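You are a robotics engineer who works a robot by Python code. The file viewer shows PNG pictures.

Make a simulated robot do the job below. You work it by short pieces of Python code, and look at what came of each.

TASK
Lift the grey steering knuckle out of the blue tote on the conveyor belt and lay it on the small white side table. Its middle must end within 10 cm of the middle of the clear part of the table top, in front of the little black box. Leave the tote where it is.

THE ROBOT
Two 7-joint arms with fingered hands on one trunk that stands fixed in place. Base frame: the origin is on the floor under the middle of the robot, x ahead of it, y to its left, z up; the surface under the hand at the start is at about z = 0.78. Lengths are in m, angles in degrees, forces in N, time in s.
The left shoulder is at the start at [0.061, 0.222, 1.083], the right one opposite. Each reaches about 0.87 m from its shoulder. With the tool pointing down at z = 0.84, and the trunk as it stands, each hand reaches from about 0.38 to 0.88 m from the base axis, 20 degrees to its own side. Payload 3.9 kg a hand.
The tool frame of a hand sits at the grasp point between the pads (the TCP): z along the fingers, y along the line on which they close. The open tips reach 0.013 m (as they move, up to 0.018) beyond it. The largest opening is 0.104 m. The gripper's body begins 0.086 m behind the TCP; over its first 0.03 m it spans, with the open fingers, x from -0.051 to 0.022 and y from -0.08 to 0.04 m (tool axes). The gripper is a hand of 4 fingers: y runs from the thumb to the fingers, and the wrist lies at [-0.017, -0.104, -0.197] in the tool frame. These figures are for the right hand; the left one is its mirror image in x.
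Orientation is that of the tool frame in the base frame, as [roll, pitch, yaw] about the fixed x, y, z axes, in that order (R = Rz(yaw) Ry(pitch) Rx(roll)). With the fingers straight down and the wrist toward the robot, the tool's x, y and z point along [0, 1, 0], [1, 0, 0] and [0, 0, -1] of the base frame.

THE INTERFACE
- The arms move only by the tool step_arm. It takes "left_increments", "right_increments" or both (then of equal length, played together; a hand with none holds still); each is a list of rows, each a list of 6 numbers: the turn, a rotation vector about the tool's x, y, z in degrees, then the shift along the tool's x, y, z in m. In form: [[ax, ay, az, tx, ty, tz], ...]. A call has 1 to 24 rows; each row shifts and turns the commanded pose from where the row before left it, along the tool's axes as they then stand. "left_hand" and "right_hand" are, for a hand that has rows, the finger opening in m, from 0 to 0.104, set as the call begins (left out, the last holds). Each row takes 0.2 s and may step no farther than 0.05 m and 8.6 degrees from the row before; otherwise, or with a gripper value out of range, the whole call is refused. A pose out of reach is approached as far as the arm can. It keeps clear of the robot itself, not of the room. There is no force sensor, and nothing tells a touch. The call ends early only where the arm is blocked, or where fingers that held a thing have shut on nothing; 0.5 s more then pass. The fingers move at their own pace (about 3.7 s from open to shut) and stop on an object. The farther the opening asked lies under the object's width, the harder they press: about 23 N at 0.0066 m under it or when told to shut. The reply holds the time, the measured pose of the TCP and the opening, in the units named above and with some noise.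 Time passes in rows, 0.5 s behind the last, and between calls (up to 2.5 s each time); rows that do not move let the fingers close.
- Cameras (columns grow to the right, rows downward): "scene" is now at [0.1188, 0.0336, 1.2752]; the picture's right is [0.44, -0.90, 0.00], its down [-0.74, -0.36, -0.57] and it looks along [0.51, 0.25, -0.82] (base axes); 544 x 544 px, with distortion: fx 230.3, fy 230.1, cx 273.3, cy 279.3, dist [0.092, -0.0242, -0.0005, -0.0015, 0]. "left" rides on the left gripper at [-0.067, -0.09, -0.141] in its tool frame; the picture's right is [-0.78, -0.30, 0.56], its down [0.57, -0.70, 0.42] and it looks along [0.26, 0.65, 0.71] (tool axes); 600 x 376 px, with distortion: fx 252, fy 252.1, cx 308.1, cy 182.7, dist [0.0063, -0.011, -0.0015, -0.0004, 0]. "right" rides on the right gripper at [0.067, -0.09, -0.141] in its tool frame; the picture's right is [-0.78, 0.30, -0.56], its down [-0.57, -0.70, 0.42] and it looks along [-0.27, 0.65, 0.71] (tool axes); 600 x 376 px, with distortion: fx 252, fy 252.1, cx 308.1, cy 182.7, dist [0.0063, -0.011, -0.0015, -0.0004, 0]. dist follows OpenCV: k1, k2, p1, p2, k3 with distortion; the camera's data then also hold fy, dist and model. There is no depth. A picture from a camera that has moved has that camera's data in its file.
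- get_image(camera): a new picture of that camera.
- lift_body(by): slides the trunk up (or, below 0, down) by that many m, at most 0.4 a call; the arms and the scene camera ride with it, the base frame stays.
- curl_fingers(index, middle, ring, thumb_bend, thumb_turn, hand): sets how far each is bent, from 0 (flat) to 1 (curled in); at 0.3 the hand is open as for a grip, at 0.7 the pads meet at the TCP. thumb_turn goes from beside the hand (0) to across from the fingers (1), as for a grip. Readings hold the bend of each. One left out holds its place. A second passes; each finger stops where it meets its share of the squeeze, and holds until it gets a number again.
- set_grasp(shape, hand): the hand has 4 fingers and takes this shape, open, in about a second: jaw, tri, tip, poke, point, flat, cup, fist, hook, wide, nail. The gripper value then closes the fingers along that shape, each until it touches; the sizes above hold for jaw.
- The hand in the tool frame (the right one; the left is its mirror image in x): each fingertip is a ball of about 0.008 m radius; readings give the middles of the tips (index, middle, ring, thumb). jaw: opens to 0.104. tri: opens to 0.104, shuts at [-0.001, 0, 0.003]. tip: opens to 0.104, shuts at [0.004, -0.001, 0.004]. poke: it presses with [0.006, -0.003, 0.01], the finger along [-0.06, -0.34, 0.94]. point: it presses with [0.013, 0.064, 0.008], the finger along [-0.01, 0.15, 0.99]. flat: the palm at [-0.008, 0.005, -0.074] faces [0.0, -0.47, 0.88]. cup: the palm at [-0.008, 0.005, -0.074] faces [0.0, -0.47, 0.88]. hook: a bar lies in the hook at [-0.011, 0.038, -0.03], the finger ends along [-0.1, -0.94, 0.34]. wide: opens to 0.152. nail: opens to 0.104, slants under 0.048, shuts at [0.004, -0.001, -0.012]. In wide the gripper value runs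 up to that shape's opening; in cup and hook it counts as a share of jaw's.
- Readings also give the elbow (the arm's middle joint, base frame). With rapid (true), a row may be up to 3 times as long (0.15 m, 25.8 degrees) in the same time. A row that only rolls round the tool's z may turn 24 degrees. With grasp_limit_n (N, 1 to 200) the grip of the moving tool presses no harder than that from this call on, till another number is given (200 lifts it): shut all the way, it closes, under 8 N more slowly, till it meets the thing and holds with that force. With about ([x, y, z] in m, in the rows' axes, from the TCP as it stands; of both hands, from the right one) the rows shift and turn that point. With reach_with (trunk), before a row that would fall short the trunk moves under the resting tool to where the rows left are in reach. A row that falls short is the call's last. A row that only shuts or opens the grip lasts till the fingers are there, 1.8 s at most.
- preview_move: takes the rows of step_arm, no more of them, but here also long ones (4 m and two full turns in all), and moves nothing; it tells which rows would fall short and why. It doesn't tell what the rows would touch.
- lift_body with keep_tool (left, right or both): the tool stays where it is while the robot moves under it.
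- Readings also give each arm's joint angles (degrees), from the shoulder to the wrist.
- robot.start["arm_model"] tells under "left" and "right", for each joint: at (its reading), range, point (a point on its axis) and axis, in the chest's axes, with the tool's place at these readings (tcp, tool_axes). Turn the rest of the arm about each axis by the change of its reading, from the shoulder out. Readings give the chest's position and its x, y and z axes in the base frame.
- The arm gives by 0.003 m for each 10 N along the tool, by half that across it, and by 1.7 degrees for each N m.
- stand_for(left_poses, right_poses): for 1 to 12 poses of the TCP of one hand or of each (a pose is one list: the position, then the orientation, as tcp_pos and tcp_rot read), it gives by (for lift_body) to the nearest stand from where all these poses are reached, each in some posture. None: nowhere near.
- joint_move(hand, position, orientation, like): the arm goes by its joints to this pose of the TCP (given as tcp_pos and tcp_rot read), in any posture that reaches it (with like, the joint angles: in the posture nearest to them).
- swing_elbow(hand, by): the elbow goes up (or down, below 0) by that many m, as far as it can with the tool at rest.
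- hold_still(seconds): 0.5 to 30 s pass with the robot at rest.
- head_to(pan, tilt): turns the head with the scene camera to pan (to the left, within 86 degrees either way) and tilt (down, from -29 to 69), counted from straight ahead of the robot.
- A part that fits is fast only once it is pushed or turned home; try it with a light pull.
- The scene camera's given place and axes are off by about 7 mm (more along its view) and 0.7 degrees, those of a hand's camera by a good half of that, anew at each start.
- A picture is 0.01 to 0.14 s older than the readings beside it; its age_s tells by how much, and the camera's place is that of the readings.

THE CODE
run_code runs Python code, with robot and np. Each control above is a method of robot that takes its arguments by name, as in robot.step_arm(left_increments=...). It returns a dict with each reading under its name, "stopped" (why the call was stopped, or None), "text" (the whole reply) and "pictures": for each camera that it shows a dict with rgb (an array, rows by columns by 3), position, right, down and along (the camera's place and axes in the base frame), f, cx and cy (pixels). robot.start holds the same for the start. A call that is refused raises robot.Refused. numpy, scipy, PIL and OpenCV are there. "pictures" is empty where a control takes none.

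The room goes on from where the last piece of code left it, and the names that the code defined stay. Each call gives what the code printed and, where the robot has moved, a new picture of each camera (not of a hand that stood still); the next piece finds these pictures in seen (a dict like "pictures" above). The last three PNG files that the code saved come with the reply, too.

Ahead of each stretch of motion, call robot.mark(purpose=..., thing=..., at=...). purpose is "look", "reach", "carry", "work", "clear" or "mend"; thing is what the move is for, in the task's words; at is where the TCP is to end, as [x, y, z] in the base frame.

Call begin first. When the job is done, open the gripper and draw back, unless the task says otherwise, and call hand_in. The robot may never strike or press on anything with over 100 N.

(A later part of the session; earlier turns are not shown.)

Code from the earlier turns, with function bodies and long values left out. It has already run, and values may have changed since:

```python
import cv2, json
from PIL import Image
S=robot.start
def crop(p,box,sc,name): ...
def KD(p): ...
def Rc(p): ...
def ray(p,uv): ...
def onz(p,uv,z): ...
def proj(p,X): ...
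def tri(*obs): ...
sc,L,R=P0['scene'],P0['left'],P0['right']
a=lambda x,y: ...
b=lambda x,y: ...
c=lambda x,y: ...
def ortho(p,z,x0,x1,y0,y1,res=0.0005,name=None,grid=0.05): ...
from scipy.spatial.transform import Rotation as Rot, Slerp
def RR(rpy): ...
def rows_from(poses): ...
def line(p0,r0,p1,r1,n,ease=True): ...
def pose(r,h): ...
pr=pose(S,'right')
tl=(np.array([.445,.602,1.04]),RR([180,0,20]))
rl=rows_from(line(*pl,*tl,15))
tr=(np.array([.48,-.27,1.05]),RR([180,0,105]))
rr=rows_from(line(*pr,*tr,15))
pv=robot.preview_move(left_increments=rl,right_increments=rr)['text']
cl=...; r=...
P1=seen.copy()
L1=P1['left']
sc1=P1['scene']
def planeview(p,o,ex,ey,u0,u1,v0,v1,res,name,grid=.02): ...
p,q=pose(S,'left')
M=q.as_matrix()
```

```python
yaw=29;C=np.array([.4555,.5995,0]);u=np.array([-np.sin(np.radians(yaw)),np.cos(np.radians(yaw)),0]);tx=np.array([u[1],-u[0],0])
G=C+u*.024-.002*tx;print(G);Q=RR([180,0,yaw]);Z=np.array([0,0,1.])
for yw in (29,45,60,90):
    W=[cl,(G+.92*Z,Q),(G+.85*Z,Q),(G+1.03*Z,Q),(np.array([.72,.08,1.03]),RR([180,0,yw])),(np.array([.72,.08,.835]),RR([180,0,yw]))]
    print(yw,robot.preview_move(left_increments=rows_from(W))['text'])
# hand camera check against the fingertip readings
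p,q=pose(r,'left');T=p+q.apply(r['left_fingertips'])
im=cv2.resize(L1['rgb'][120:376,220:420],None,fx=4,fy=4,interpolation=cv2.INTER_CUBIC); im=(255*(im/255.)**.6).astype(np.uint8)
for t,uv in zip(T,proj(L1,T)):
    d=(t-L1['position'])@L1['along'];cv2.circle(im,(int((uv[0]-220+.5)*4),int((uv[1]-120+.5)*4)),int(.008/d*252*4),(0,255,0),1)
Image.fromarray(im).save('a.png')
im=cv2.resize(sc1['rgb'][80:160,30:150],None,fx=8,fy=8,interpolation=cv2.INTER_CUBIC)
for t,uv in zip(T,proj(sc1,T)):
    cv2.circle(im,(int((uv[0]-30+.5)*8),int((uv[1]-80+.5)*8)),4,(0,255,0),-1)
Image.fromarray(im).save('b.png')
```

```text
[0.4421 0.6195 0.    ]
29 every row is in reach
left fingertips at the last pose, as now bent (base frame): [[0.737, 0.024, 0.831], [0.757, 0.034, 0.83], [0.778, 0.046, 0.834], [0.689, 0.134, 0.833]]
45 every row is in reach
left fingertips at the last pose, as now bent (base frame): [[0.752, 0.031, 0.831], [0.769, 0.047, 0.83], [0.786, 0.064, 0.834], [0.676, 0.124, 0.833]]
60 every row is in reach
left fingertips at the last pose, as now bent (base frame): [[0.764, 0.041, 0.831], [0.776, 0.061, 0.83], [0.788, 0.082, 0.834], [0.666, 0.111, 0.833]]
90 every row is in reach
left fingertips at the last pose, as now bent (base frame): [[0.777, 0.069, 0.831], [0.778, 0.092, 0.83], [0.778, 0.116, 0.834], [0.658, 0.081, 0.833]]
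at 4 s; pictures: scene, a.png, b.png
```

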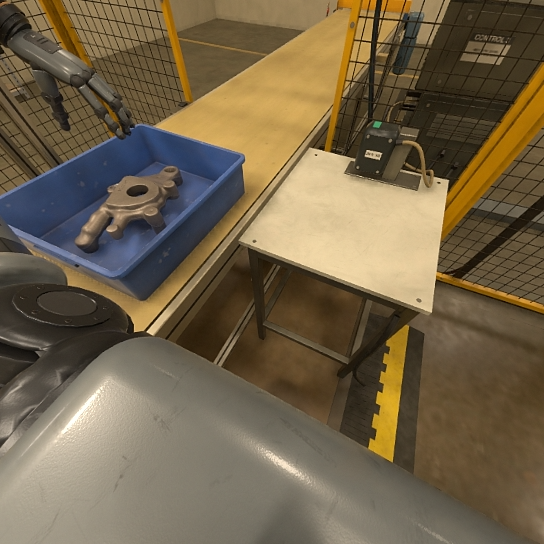

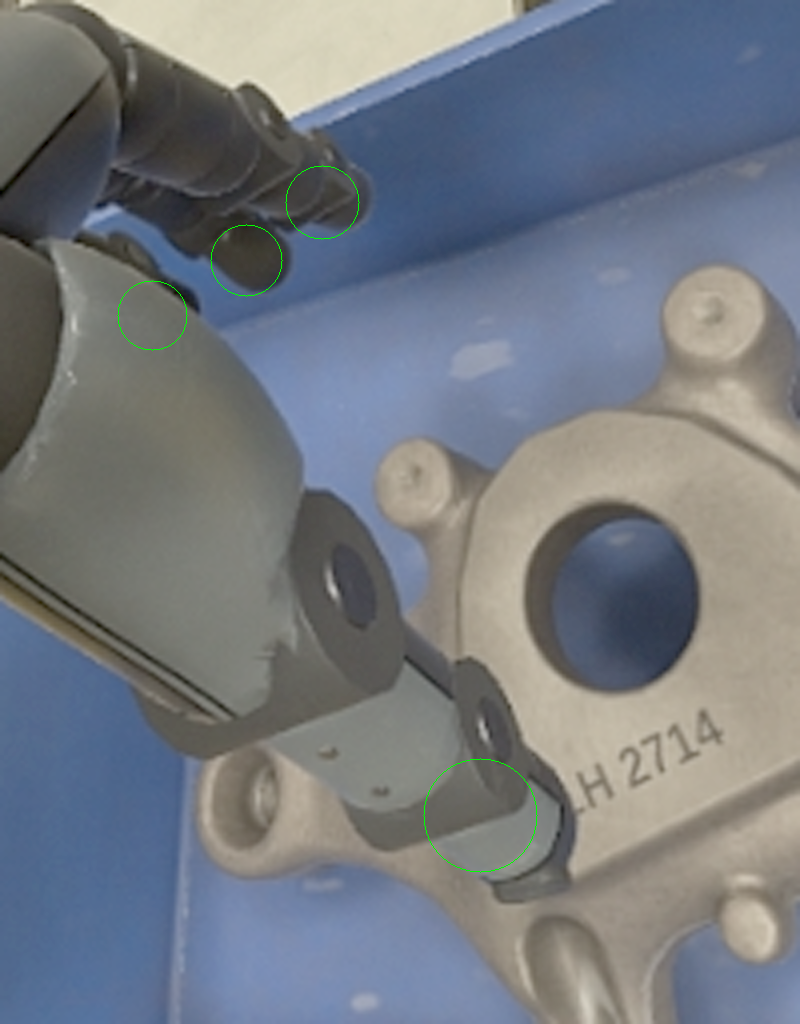

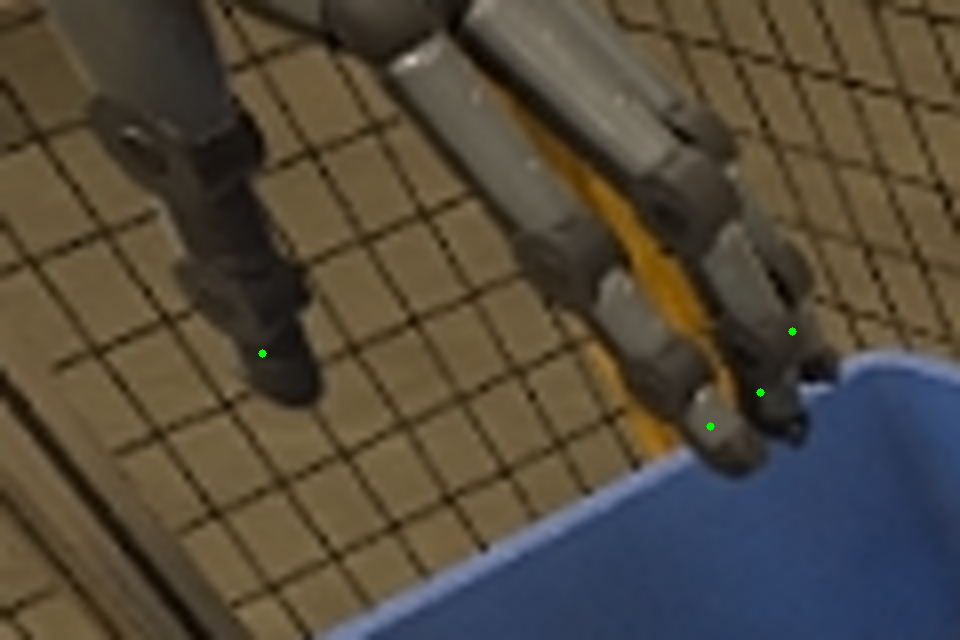

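```python
def show(r):
    for k in ('stopped','clock','left_tcp_pos','left_tcp_rot','left_finger_gap','left_bend','left_fingertips','left_joint angles','left_elbow','chest position'): print(k,r.get(k))
t=(G+.925*Z,Q)
robot.mark(purpose='reach',thing='grey steering knuckle',at=[float(v) for v in t[0]])
r=robot.curl_fingers(index=.65,middle=.65,ring=0.0,thumb_bend=.06,hand='left');print(r['text'])
r=robot.step_arm(left_increments=rows_from(line(*pose(r,'left'),*t,8)));show(r);cl=t
```

```text
clock: 4.8
left_tcp_pos: [0.444, 0.6039, 1.0397]
left_tcp_rot: [-179.8, 0.2, 20.5]
left_finger_gap: 0.0808
left_shape: fingers
left_bend: [0.6, 0.57, 0.01, 0.07, 0.98]
left_fingertips: [[-0.0068, 0.0185, 0.0059], [0.0112, 0.0232, 0.0047], [0.0391, 0.0961, -0.0217], [0.0018, -0.0761, -0.0053]]
left_joint angles: [41.1, 90.0, -7.9, 55.7, 115.9, -115.2, -76.2]
left_elbow: [0.1648, 0.4985, 1.1234]
right_tcp_pos: [0.4795, -0.2681, 1.0511]
right_tcp_rot: [-179.9, 0.0, 104.8]
right_finger_gap: 0.1038
right_shape: jaw
right_bend: [0.3, 0.3, 0.3, 0.3, 0.98]
right_fingertips: [[0.0119, 0.0584, 0.0032], [-0.0107, 0.0606, 0.0036], [-0.0353, 0.0603, 0.0005], [0.0005, -0.0596, 0.0011]]
right_joint angles: [68.5, 112.0, -50.8, 115.9, -72.2, 61.8, -167.2]
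right_elbow: [0.0957, -0.4879, 1.1965]
trunk travel left (down, up): [-0.534, 0.406]
chest position: [0.0012, -0.0003, 1.0809]
chest axes: [[1.0, 0.0, -0.0001], [0.0, 1.0, -0.0001], [0.0001, 0.0001, 1.0]]
head pan, tilt: [26.0, 55.4]
stopped None
clock 6.8
left_tcp_pos [0.4437, 0.6188, 0.9252]
left_tcp_rot [179.9, -0.4, 28.3]
left_finger_gap 0.076
left_bend [0.65, 0.65, 0.0, 0.02, 0.98]
left_fingertips [[-0.0079, 0.0135, 0.0038], [0.0113, 0.0139, 0.0041], [0.0391, 0.0968, -0.023], [0.0018, -0.0761, -0.0053]]
left_joint angles [17.1, 94.0, -9.1, 62.1, 127.6, -93.7, -81.4]
left_elbow [0.1278, 0.508, 1.1119]
chest position [0.001, -0.0004, 1.0808]
at 7 s; pictures: scene, left
```

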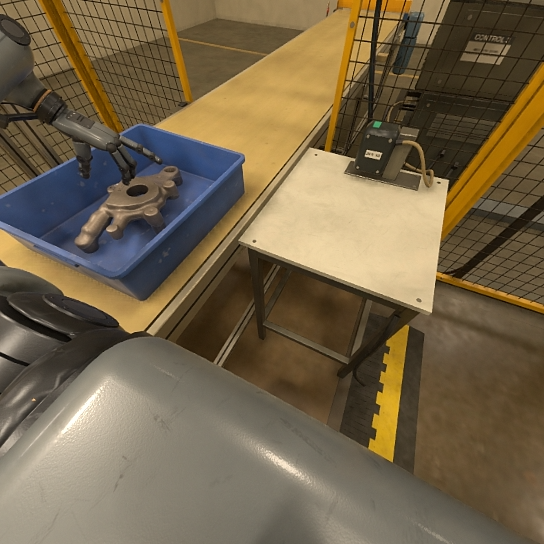

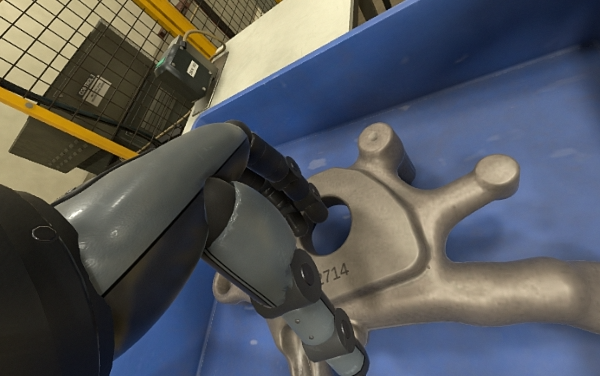

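```python
L2=robot.get_image(camera='left');r2=L2;L2=L2['pictures']['left'];sc2=seen['scene']
print(r2.get('left_tcp_pos'),r2.get('left_tcp_rot'),L2['position'])
def bright(p):
    q=dict(p);q['rgb']=(255*(p['rgb']/255.)**.7).astype(np.uint8);return q
crop(bright(L2),(240,110,540,376),4,'c.png')
ortho(bright(L2),.888,.30,.56,.48,.74,res=.00025,name='a.png',grid=.02)
crop(sc2,(55,110,195,260),7,'b.png')
print('leg boss',tri((L1,(397.3,197.6)),(L2,(374.5,137))))
print('near boss',tri((L1,(489.3,221.6)),(L2,(497,169.5))))
```

```text
None None [0.3397 0.6667 1.0661]
leg boss (array([0.4113, 0.5155, 0.8787]), [0.0, 0.0])
near boss (array([0.326 , 0.5645, 0.8666]), [0.0002, 0.0002])
at 7 s; pictures: c.png, a.png, b.png
```

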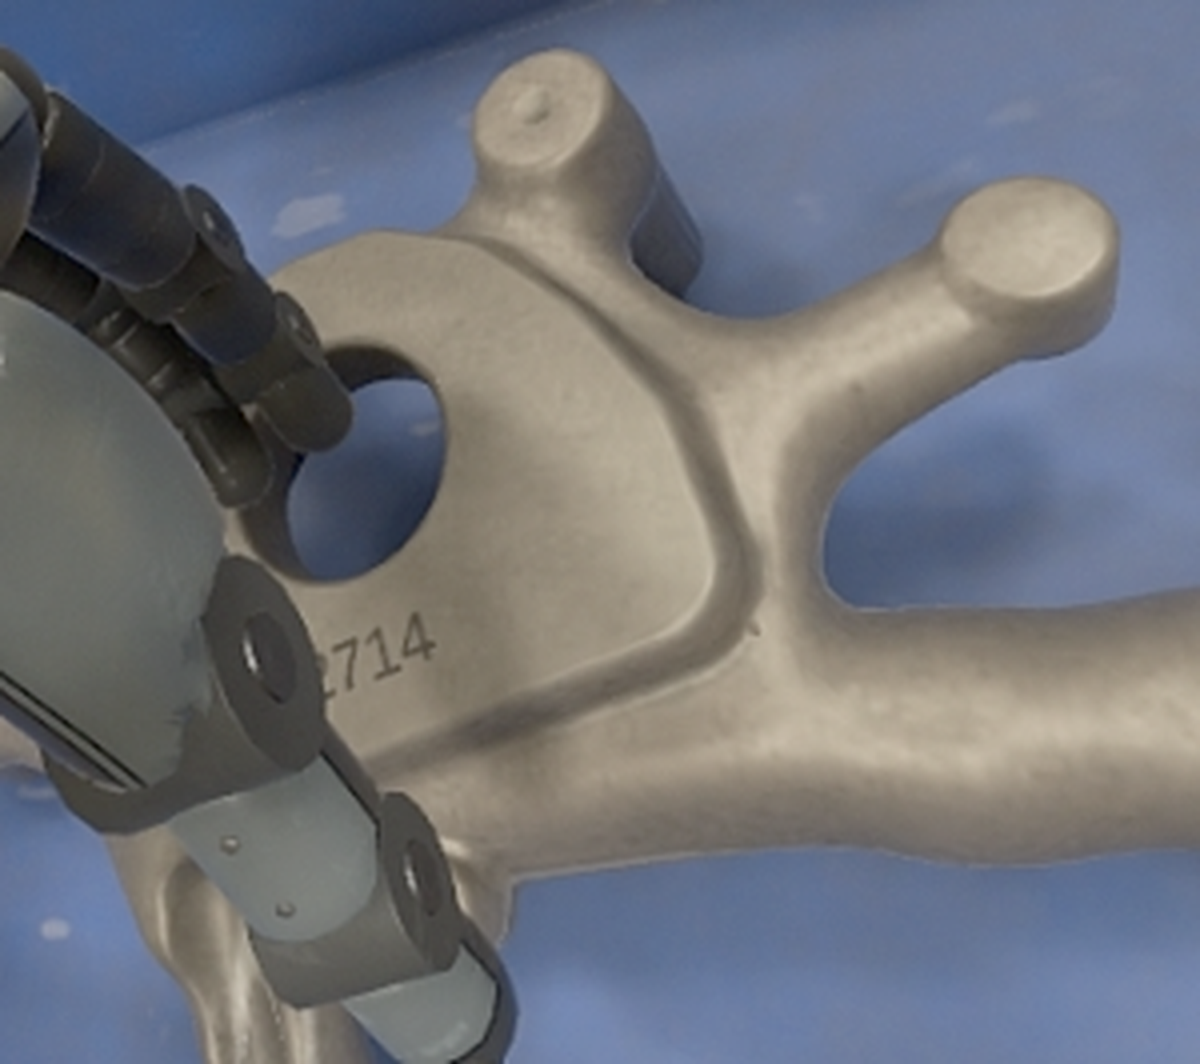

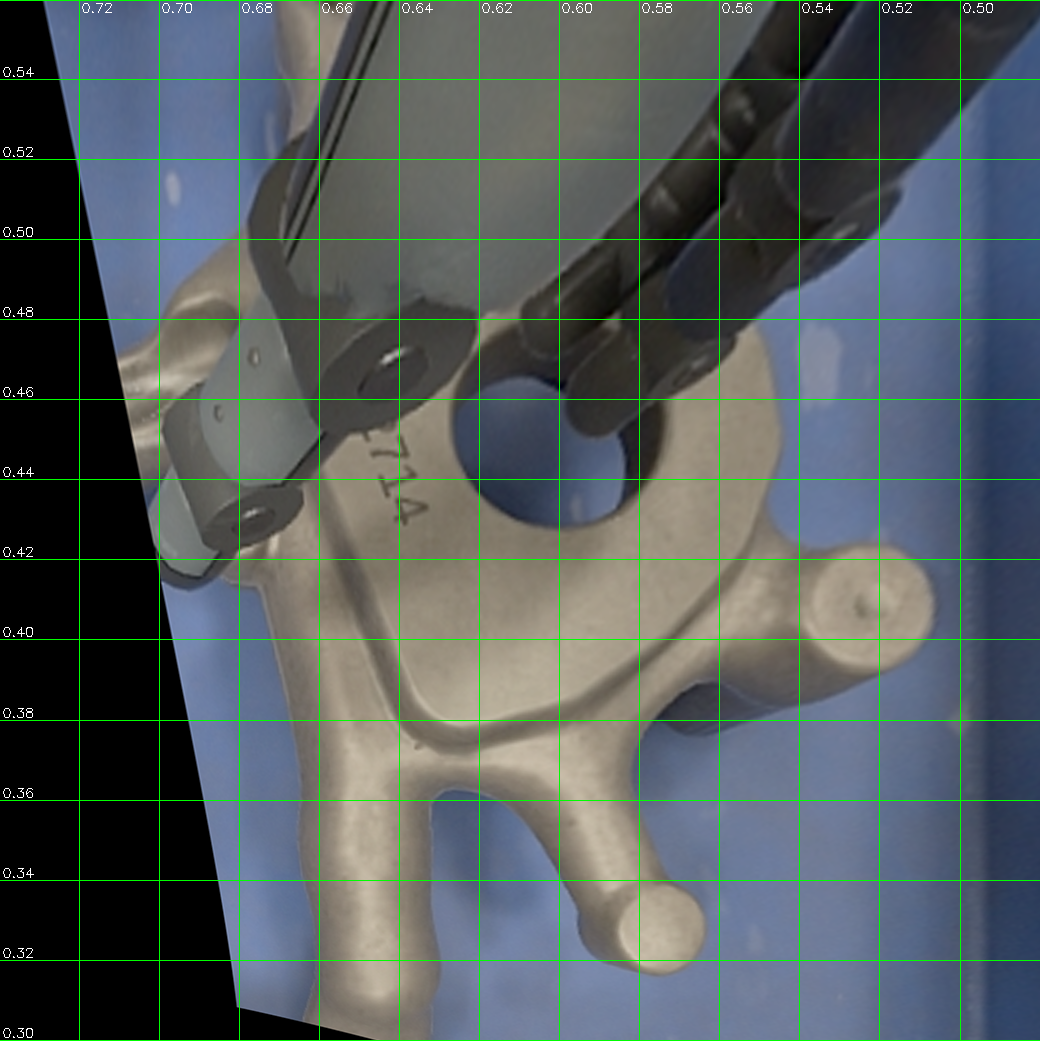

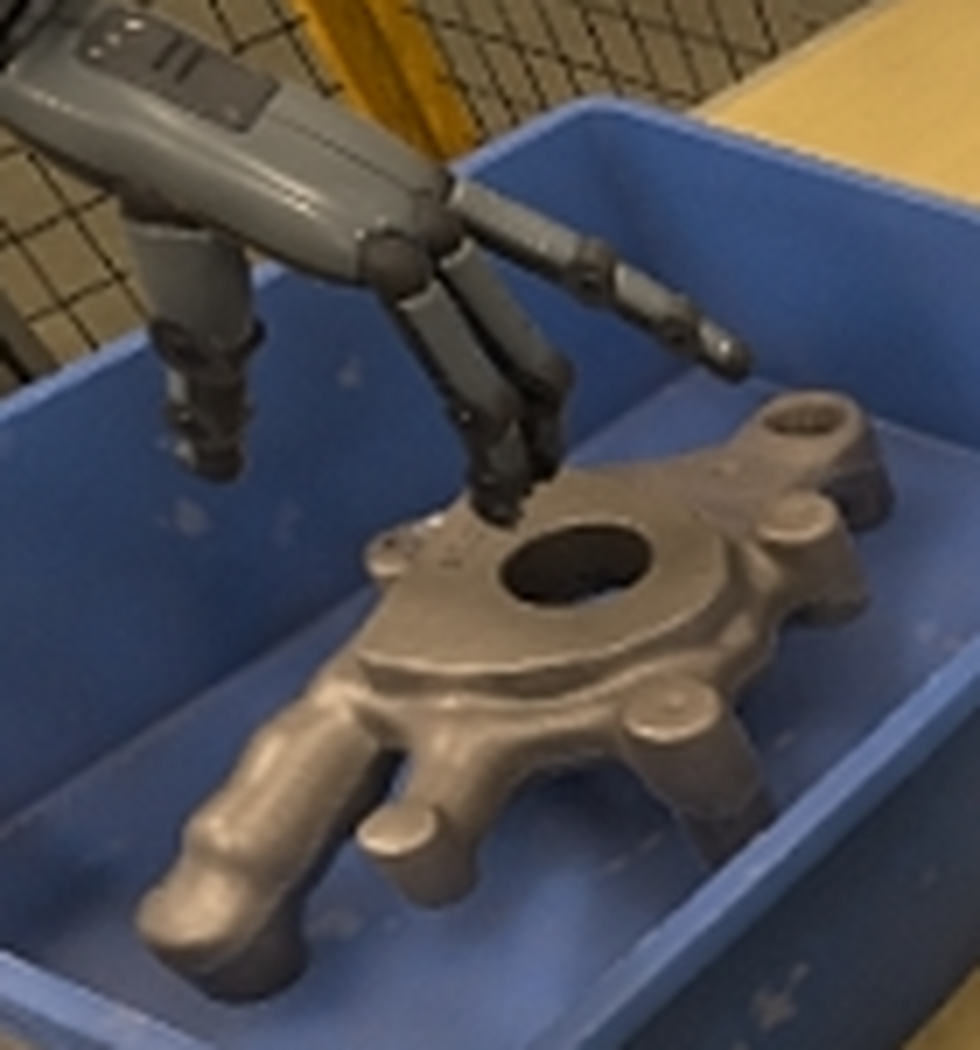

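```python
from scipy.optimize import least_squares
def adj(p,x):
    q=dict(p);M=Rc(p);q['position']=np.array(p['position'])+M@x[:3];M2=M@Rot.from_rotvec(x[3:]).as_matrix();q['right'],q['down'],q['along']=M2.T;return q
pj=lambda p,X:tuple(proj(p,X)[0])
feat={'leg':[('s',sc,a(606,404)),('l',L,b(651,412)),('l',L1,(397.3,197.6)),('l',L2,(372.7,135.8))],
'far':[('s',sc,a(675,295)),('l',L,b(474,236)),('l',L1,(323,238.8))],
'near':[('s',sc,a(446,474)),('l',L1,(489.3,221.6)),('l',L2,(497,169.5))],
'hole':[('s',sc,pj(sc,[.459,.599,.888])),('l',L,pj(L,[.458,.5967,.888])),('l',L1,pj(L1,[.455,.5993,.888])),('l',L2,pj(L2,[.4547,.6003,.888]))],
'th':[('s',sc,c(137,605)),('l',L,(462,126)),('r',R,(41,254))],
'tf':[('s',sc,c(383,259)),('l',L,(342,28.5)),('r',R,(250.5,66))],
'tn':[('s',sc,c(795,840)),('r',P1['right'],(183.5,216))],
'tg':[('s',sc,c(875,371)),('r',P1['right'],(330.5,107))]}
names=list(feat);X0=np.array([tri(*[(p,uv) for _,p,uv in feat[n]])[0] for n in names])
p2,q2=pose(r,'left');T2=p2+q2.apply(r['left_fingertips'])
tips=[('l',L1,T[0],(220+335/4-.5,120+197/4-.5)),('l',L1,T[1],(220+255/4-.5,120+258/4-.5)),('l',L1,T[3],(220+516/4-.5,120+828/4-.5)),('l',L2,T2[0],(317.3,211.6)),('l',L2,T2[1],(299.5,226.5)),
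('s',sc1,T[3],(30+287/8-.5,80+375/8-.5)),('s',sc1,T[0],(30+733/8-.5,80+447/8-.5)),('s',sc2,T2[3],(55+215/7-.5,110+455/7-.5)),('s',sc2,T2[0],(55+499/7-.5,110+505/7-.5)),('s',sc2,T2[2],(55+730/7-.5,110+360/7-.5))]
def res(x):
    cam={'s':x[:6],'l':x[6:12],'r':x[12:18]};X=x[18:].reshape(-1,3);e=[]
    for i,n in enumerate(names):
        for k,p,uv in feat[n]: e+=list((proj(adj(p,cam[k]),X[i])[0]-uv)/(.6 if k=='s' else 1.0))
    for k,p,t_,uv in tips: e+=list((proj(adj(p,cam[k]),t_)[0]-uv)/(.8 if k=='s' else 2))
    e+=list(x[:6]/np.r_[.005,.005,.008,[.008]*3])+list(x[6:12]/np.r_[.003,.003,.004,[.005]*3])+list(x[12:18]/np.r_[.003,.003,.004,[.005]*3])
    return np.array(e)
sol=least_squares(res,np.r_[np.zeros(18),X0.ravel()],x_scale=.001);xs,xl,xr=sol.x[:6],sol.x[6:12],sol.x[12:18]
print(sol.cost,xs,xl,xr)
for n,X in zip(names,sol.x[18:].reshape(-1,3)):print(n,X)
print(T2)
ortho(bright(adj(L2,xl)),.862,.34,.54,.54,.74,res=.0002,name='a.png',grid=.02)
ortho(bright(adj(L1,xl)),.866,.34,.54,.54,.74,res=.0002,name='b.png',grid=.02)
```

```text
10.49438530593141 [-0.0011  0.0029 -0.0147 -0.0003  0.0085  0.0015] [-0.0038 -0.0006  0.002  -0.0046  0.0016  0.0021] [-0.0002  0.0005  0.0014  0.0005 -0.0009 -0.003 ]
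leg [0.4145 0.5186 0.8851]
far [0.5232 0.552  0.8878]
near [0.3302 0.5678 0.8745]
hole [0.4585 0.6001 0.8893]
th [0.5248 0.2907 0.7803]
tf [1.0577 0.2889 0.7812]
tn [ 0.5241 -0.1698  0.7799]
tg [ 1.0621 -0.1712  0.7764]
[[0.4432 0.6032 0.9214]
 [0.4603 0.6119 0.9212]
 [0.5239 0.5521 0.9486]
 [0.4092 0.6866 0.9304]]
at 7 s; pictures: a.png, b.png
```

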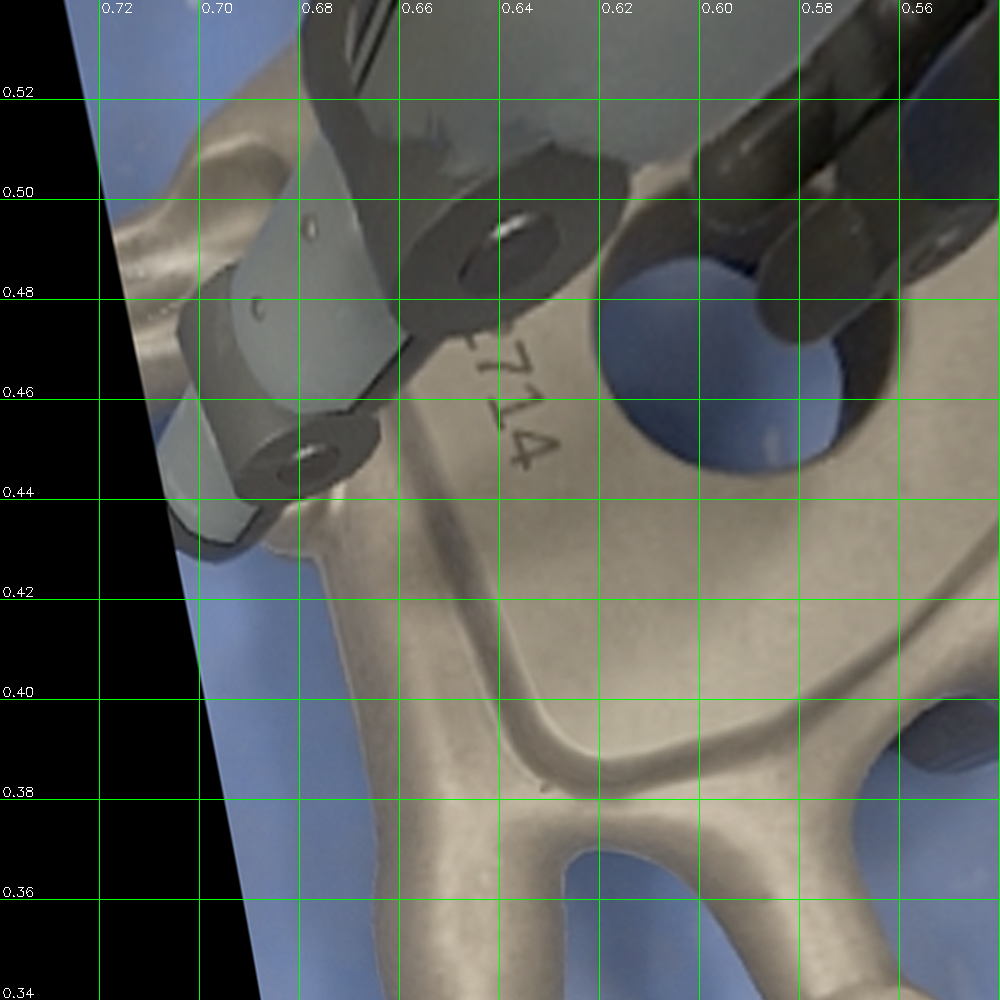

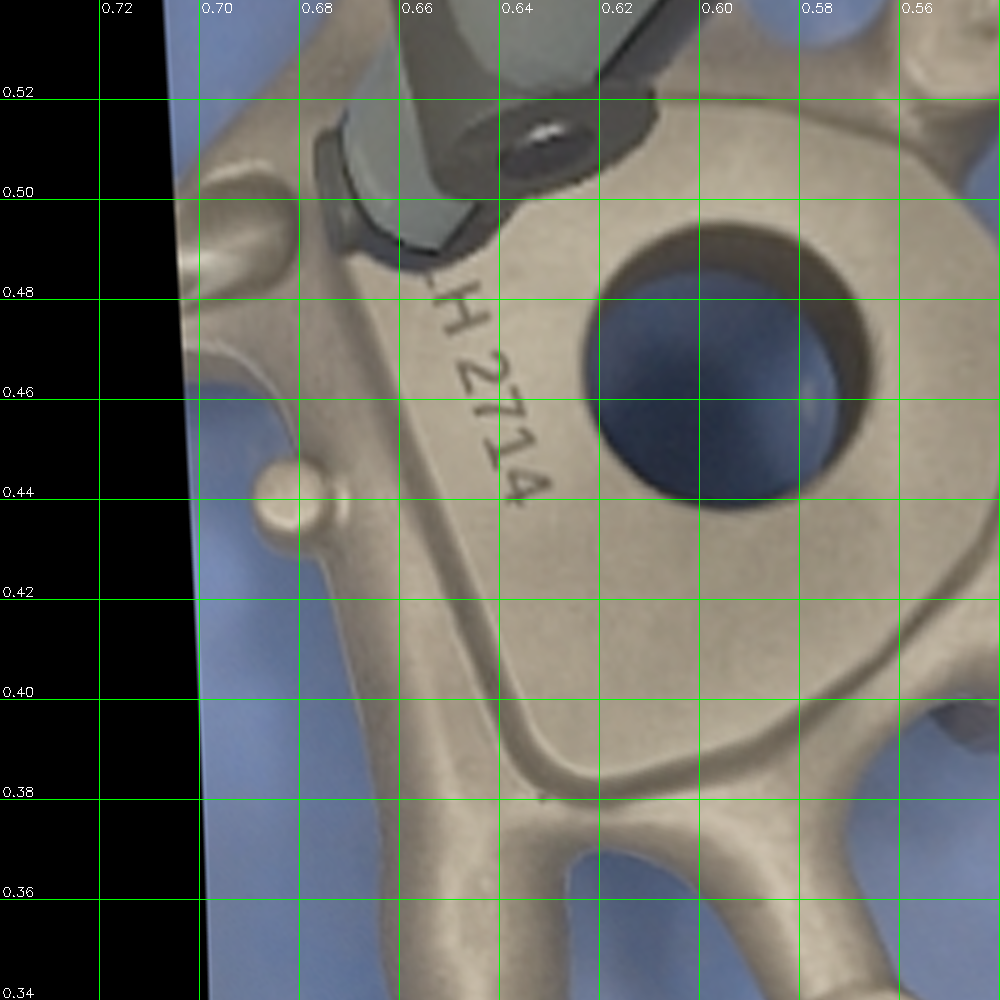

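```python
L2a=adj(L2,xl)
def ontool(p,uv,pp,qq,x):
    o,d=ray(p,uv);o=qq.inv().apply(o-pp);d=qq.inv().apply(d);return o+d*(x-o[0])/d[0]
e=lambda x,y:(240+x/4-.375,110+y/4-.375)
for n,uv,x in (('tMCP',e(268,655),-.012),('tIP',e(420,880),-.009),('iPIP',e(212,222),-.017),('iDIP',e(297,325),-.016)):
    print(n,ontool(L2a,uv,p2,q2,x))
```

```text
tMCP [-0.012  -0.0453 -0.0469]
tIP [-0.009  -0.067  -0.0233]
iPIP [-0.017   0.0347 -0.0292]
iDIP [-0.016   0.023  -0.0074]
at 7 s; pictures: none, as the robot has not moved
```

```python
C=np.array([.4585,.6001,0])
def chain(pts,n=8):
    pts=np.array(pts);return np.vstack([np.linspace(a_,b_,n) for a_,b_ in zip(pts[:-1],pts[1:])])
H={'th':chain([[0,-.02,-.088,.018],[0,-.044,-.047,.013],[.001,-.066,-.021,.0098],[.0018,-.076,-.0053,.0085]]),
'ix':chain([[-.012,.034,-.075,.009],[-.010,.033,-.031,.0085],[-.009,.021,-.009,.008],[-.0079,.0135,.0038,.008]]),
'md':chain([[.011,.036,-.075,.009],[.011,.036,-.031,.0085],[.011,.023,-.009,.008],[.0113,.0139,.0041,.008]]),
'rg':chain([[.034,.03,-.078,.009],[.039,.0968,-.023,.008]])}
def cyl(P,cx,cy,rad,z0,z1):
    dr=np.hypot(P[:,0]-cx,P[:,1]-cy)-rad;dz=np.maximum(z0-P[:,2],P[:,2]-z1)
    return np.hypot(np.maximum(dr,0),np.maximum(dz,0))+np.minimum(np.maximum(dr,dz),0)
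def cap(P,A,B,rad):
    A,B=np.array(A),np.array(B);t=np.clip((P-A)@(B-A)/((B-A)@(B-A)),0,1);return np.linalg.norm(P-A-t[:,None]*(B-A),axis=1)-rad
poly=np.array([(.381,.63),(.388,.595),(.423,.553),(.453,.543),(.483,.55),(.501,.575),(.508,.61),(.503,.66),(.488,.673),(.423,.653),(.388,.64)],np.float32)*1000
def plate(P):
    dr=np.array([-cv2.pointPolygonTest(poly,(float(x*1000),float(y*1000)),True)/1000 for x,y in P[:,:2]])
    dr=np.maximum(dr,.0267-np.hypot(P[:,0]-C[0],P[:,1]-C[1]));dz=np.maximum(.865-P[:,2],P[:,2]-.889)
    return np.hypot(np.maximum(dr,0),np.maximum(dz,0))+np.minimum(np.maximum(dr,dz),0)
def sdf(P): return np.min([plate(P),cap(P,(.375,.647,.862),(.45,.662,.863),.018),cyl(P,.438,.681,.009,.85,.878),cyl(P,.523,.552,.015,.85,.888)],0)
def clear(p,q): return {k:float((sdf(p+q.apply(v[:,:3]))-v[:,3]).min()) for k,v in H.items()}
def ori(yaw,tau,rho): return RR([180,0,yaw])*Rot.from_rotvec([-tau,rho,0],degrees=True)
from scipy.optimize import minimize
for yw,tau,rho,z in [(29,8,10,.858),(29,10,8,.858),(31,12,8,.858),(29,12,5,.858),(31,10,8,.862),(33,10,8,.858),(31,14,8,.856)]:
    q=ori(yw,tau,rho);o=minimize(lambda x:-min([v for k,v in clear(np.r_[x,z],q).items() if k!='rg']),[.447,.62],method='Nelder-Mead',options=dict(initial_simplex=[[.447,.62],[.45,.62],[.447,.623]],xatol=1e-4))
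    p=np.r_[o.x,z];print(yw,tau,rho,p,{k:round(v,4) for k,v in clear(p,q).items()});print('  tips z',[(p+q.apply(v[-1,:3]))[2].round(3) for v in H.values()],'path',[round(min(clear(p+Z*h,q).values()),4) for h in (.01,.02,.03,.04)])
```

```text
29 8 10 [0.442 0.627 0.858] {'th': 0.0012, 'ix': 0.0012, 'md': 0.0012, 'rg': 0.0046}
  tips z [np.float64(0.853), np.float64(0.855), np.float64(0.858), np.float64(0.901)] path [-0.0015, -0.0015, -0.0015, 0.0012]
29 10 8 [0.4421 0.6272 0.858 ] {'th': 0.0009, 'ix': 0.001, 'md': 0.001, 'rg': 0.0066}
  tips z [np.float64(0.85), np.float64(0.856), np.float64(0.858), np.float64(0.903)] path [-0.0015, -0.0015, -0.0015, 0.0017]
31 12 8 [0.4408 0.6272 0.858 ] {'th': 0.0, 'ix': 0.0001, 'md': 0.0, 'rg': 0.0099}
  tips z [np.float64(0.848), np.float64(0.856), np.float64(0.858), np.float64(0.906)] path [-0.0022, -0.0022, -0.0022, 0.0016]
29 12 5 [0.4423 0.6272 0.858 ] {'th': 0.0008, 'ix': 0.0009, 'md': 0.0008, 'rg': 0.0079}
  tips z [np.float64(0.848), np.float64(0.856), np.float64(0.858), np.float64(0.904)] path [-0.0014, -0.0014, -0.0014, 0.0023]
31 10 8 [0.4413 0.6247 0.862 ] {'th': 0.0009, 'ix': 0.0011, 'md': 0.0009, 'rg': 0.0106}
  tips z [np.float64(0.854), np.float64(0.86), np.float64(0.862), np.float64(0.907)] path [0.0002, 0.0002, 0.0002, 0.0053]
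33 10 8 [0.4396 0.627  0.858 ] {'th': -0.0001, 'ix': -0.0, 'md': -0.0001, 'rg': 0.0069}
  tips z [np.float64(0.85), np.float64(0.856), np.float64(0.858), np.float64(0.903)] path [-0.0026, -0.0026, -0.0026, 0.0009]
31 14 8 [0.4407 0.6285 0.856 ] {'th': -0.0006, 'ix': -0.0006, 'md': -0.0006, 'rg': 0.0116}
  tips z [np.float64(0.843), np.float64(0.855), np.float64(0.857), np.float64(0.907)] path [-0.0034, -0.0034, -0.0034, -0.0001]
at 7 s; pictures: none, as the robot has not moved
```

```python
H['ix']=chain([[-.012,.034,-.075,.009],[-.010,.036,-.031,.0085],[-.009,.028,-.009,.008],[-.0079,.023,.005,.008]])
H['md']=chain([[.011,.036,-.075,.009],[.011,.039,-.031,.0085],[.011,.030,-.009,.008],[.0113,.023,.0047,.008]])
Qg=ori(29,9,8);Pg=np.array([.4408,.6305,.858])
for h in (0,.01,.02,.03,.04):print(h,{k:round(v,4) for k,v in clear(Pg+Z*h,Qg).items()})
print(Qg.as_euler('xyz',degrees=True))
for yw,y in ((29,.63),(29,.60),(35,.59)):
  for yw2 in (29,50):
    W=[cl,(Pg,Qg),(np.array([.441,y,1.03]),ori(yw,9,8)),(np.array([.72,.09,1.03]),ori(yw2,9,8)),(np.array([.72,.09,.84]),ori(yw2,9,8))]
    print(yw,y,yw2,robot.preview_move(left_increments=rows_from(W))['text'].split('\n')[0])
```

```text
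0 {'th': 0.0041, 'ix': 0.0027, 'md': 0.0042, 'rg': 0.0051}
0.01 {'th': 0.0102, 'ix': 0.0038, 'md': 0.0026, 'rg': 0.0151}
0.02 {'th': 0.0158, 'ix': 0.0045, 'md': 0.0026, 'rg': 0.025}
0.03 {'th': 0.0187, 'ix': 0.0045, 'md': 0.0026, 'rg': 0.035}
0.04 {'th': 0.0221, 'ix': 0.0062, 'md': 0.0063, 'rg': 0.045}
[170.9413  -7.9669  29.6321]
29 0.63 29 every row is in reach
29 0.63 50 every row is in reach
29 0.6 29 every row is in reach
29 0.6 50 every row is in reach
35 0.59 29 every row is in reach
35 0.59 50 every row is in reach
at 7 s; pictures: scene
```

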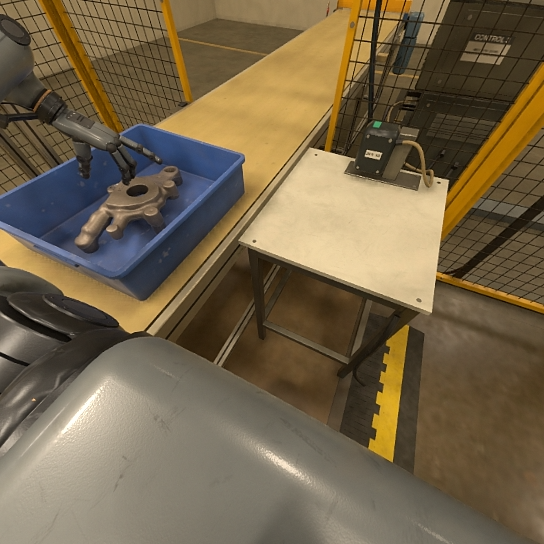

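```python
robot.mark(purpose='reach',thing='grey steering knuckle',at=[float(v) for v in Pg])
r=robot.curl_fingers(index=.57,middle=.57,hand='left');print(r['left_fingertips'])
p0,q0=pose(r,'left');print(p0,r['left_tcp_rot'])
sm=lambda s:(lambda t:t*t*(3-2*t))(np.clip(s,0,1))
sl=Slerp([0,1],Rot.concatenate([q0,Qg]));W=[]
for s in np.linspace(0,1,11):
    p=p0+(Pg-p0)*np.array([sm(s/.8),sm(s/.8),sm(s)]);W.append((p,sl(sm(s/.6))))
print([round(min(clear(*w).values()),4) for w in W])
r=robot.step_arm(left_increments=rows_from(W));show(r);cl=(Pg,Qg)
```

```text
[[-0.0087, 0.0254, 0.0041], [0.0114, 0.026, 0.004], [0.0391, 0.0968, -0.023], [0.0016, -0.0756, -0.0076]]
[0.4438 0.6189 0.9252] [179.9, -0.4, 28.3]
[0.0265, 0.0251, 0.0212, 0.0157, 0.0099, 0.0062, 0.0043, 0.0031, 0.0026, 0.0029, 0.0027]
stopped None
clock 10.2
left_tcp_pos [0.4392, 0.6303, 0.858]
left_tcp_rot [170.7, -7.6, 29.9]
left_finger_gap 0.0877
left_bend [0.57, 0.56, 0.0, 0.07, 0.98]
left_fingertips [[-0.009, 0.0264, 0.0028], [0.0114, 0.026, 0.004], [0.0391, 0.0968, -0.023], [0.0023, -0.0754, -0.0056]]
left_joint angles [3.5, 91.0, -4.9, 59.2, 138.2, -84.0, -96.1]
left_elbow [0.1076, 0.5119, 1.0846]
chest position [0.0014, -0.0, 1.081]
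at 10 s; pictures: scene, left
```

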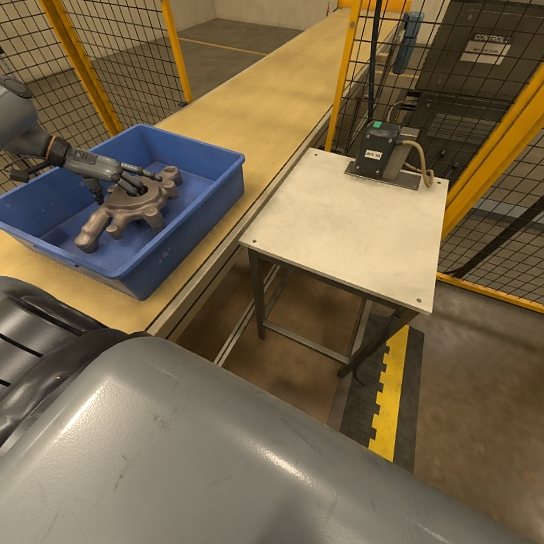

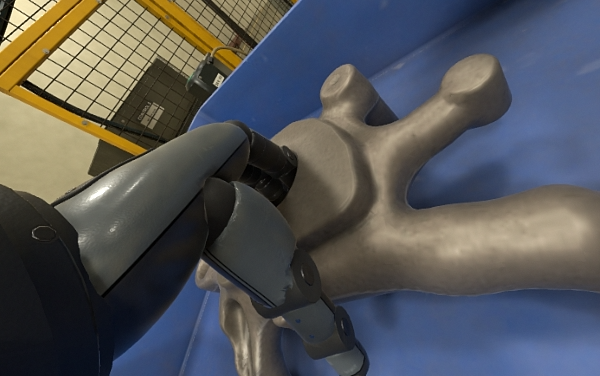

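```python
L3=seen['left'];sc3=seen['scene']
r=robot.curl_fingers(index=.95,middle=.95,thumb_bend=.7,hand='left');print(r['text'][:700])
L4=robot.get_image(camera='left')['pictures']['left'];sc4=robot.get_image(camera='scene')['pictures']['scene']
crop(bright(L4),(200,100,450,376),4,'a.png');crop(sc4,(55,130,195,260),7,'b.png')
```

```text
clock: 11.5
left_tcp_pos: [0.439, 0.6326, 0.8574]
left_tcp_rot: [171.4, -7.7, 29.6]
left_finger_gap: 0.0699
left_shape: fingers
left_bend: [0.63, 0.64, 0.0, 0.27, 0.98]
left_fingertips: [[-0.0091, 0.0187, 0.0018], [0.0114, 0.018, 0.0019], [0.0391, 0.0968, -0.023], [0.0001, -0.0654, -0.0017]]
left_joint angles: [3.9, 91.0, -5.2, 59.2, 137.5, -84.2, -96.2]
left_elbow: [0.1058, 0.5138, 1.086]
right_tcp_pos: [0.4794, -0.2682, 1.0509]
right_tcp_rot: [-179.9, 0.0, 104.7]
right_finger_gap: 0.1038
right_shape: jaw
right_bend: [0.3, 0.3, 0.3, 0.3, 0.98]
right_fingertips: [[0.0119, 0.0584, 0.0032], [-0.0107, 0.0606, 0.0036], [-0.0353, 0.0603, 0.0005], [0.0005, -0.0596, 0.0011]]
right_joint angles: [68
at 11 s; pictures: scene, left, a.png, b.png
```

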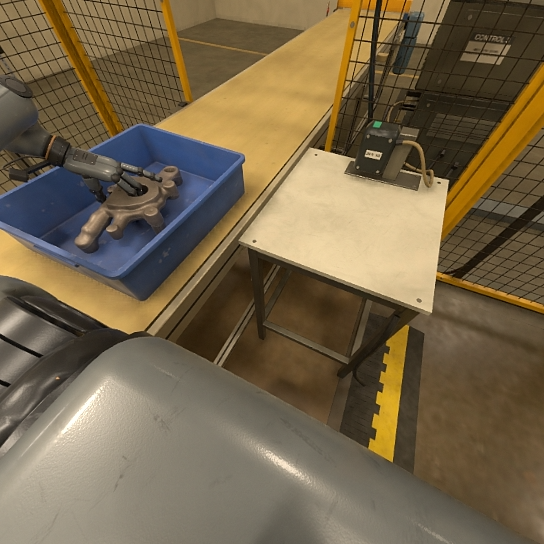

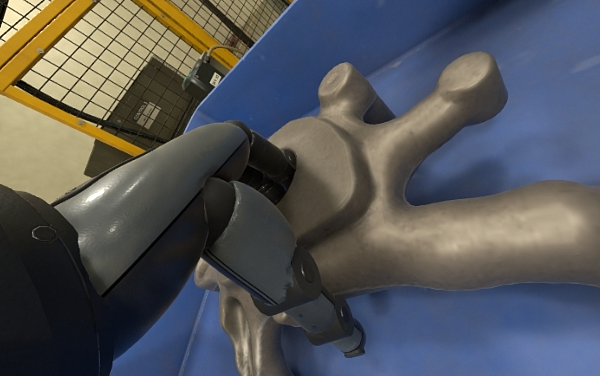

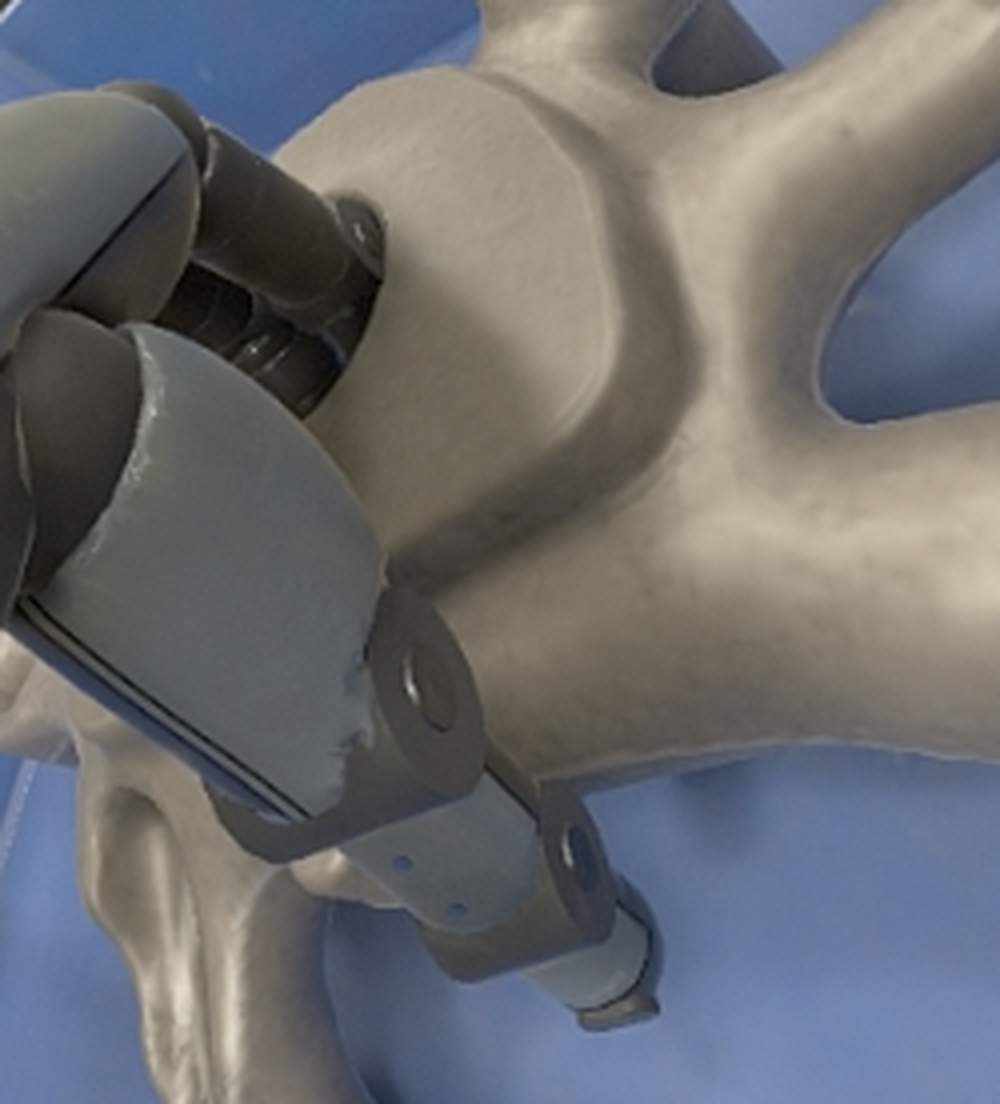

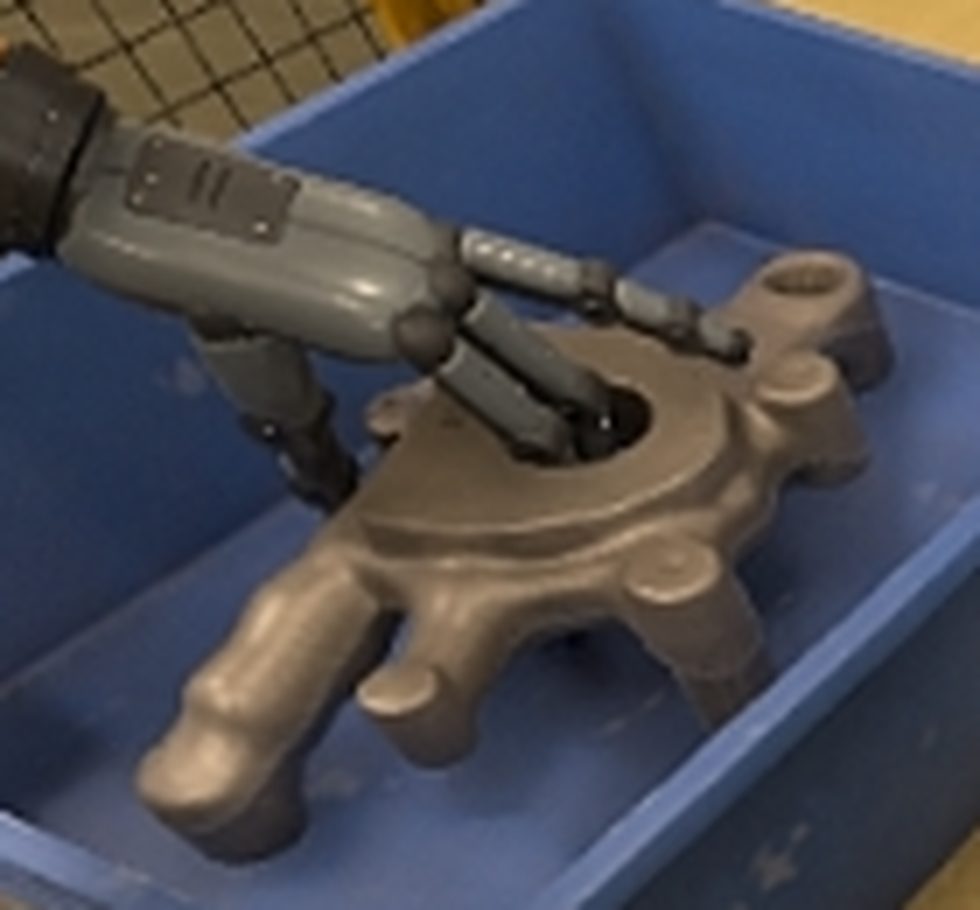

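```python
L4=seen['left']
robot.mark(purpose='carry',thing='grey steering knuckle',at=[.441,.626,.90])
t=(np.array([.4408,.626,.90]),Qg)
r=robot.step_arm(left_increments=rows_from(line(*cl,*t,7)));show(r);cl=t
L5=robot.get_image(camera='left')['pictures']['left'];sc5=robot.get_image(camera='scene')['pictures']['scene']
Image.fromarray(np.vstack([bright(L4)['rgb'],bright(L5)['rgb']])).resize((900,1128)).save('a.png');crop(sc5,(45,120,195,260),7,'b.png')
```

```text
stopped None
clock 13.4
left_tcp_pos [0.438, 0.6275, 0.9014]
left_tcp_rot [171.1, -8.1, 29.7]
left_finger_gap 0.0253
left_bend [0.73, 0.72, 0.0, 0.58, 0.98]
left_fingertips [[-0.0069, 0.006, -0.0018], [0.011, 0.0058, -0.003], [0.0391, 0.0968, -0.023], [-0.0026, -0.0333, 0.0053]]
left_joint angles [0.7, 95.6, -1.3, 61.1, 141.1, -85.3, -93.5]
left_elbow [0.1005, 0.5124, 1.1108]
chest position [-0.0026, 0.0016, 1.0808]
at 13 s; pictures: scene, left, a.png, b.png
```

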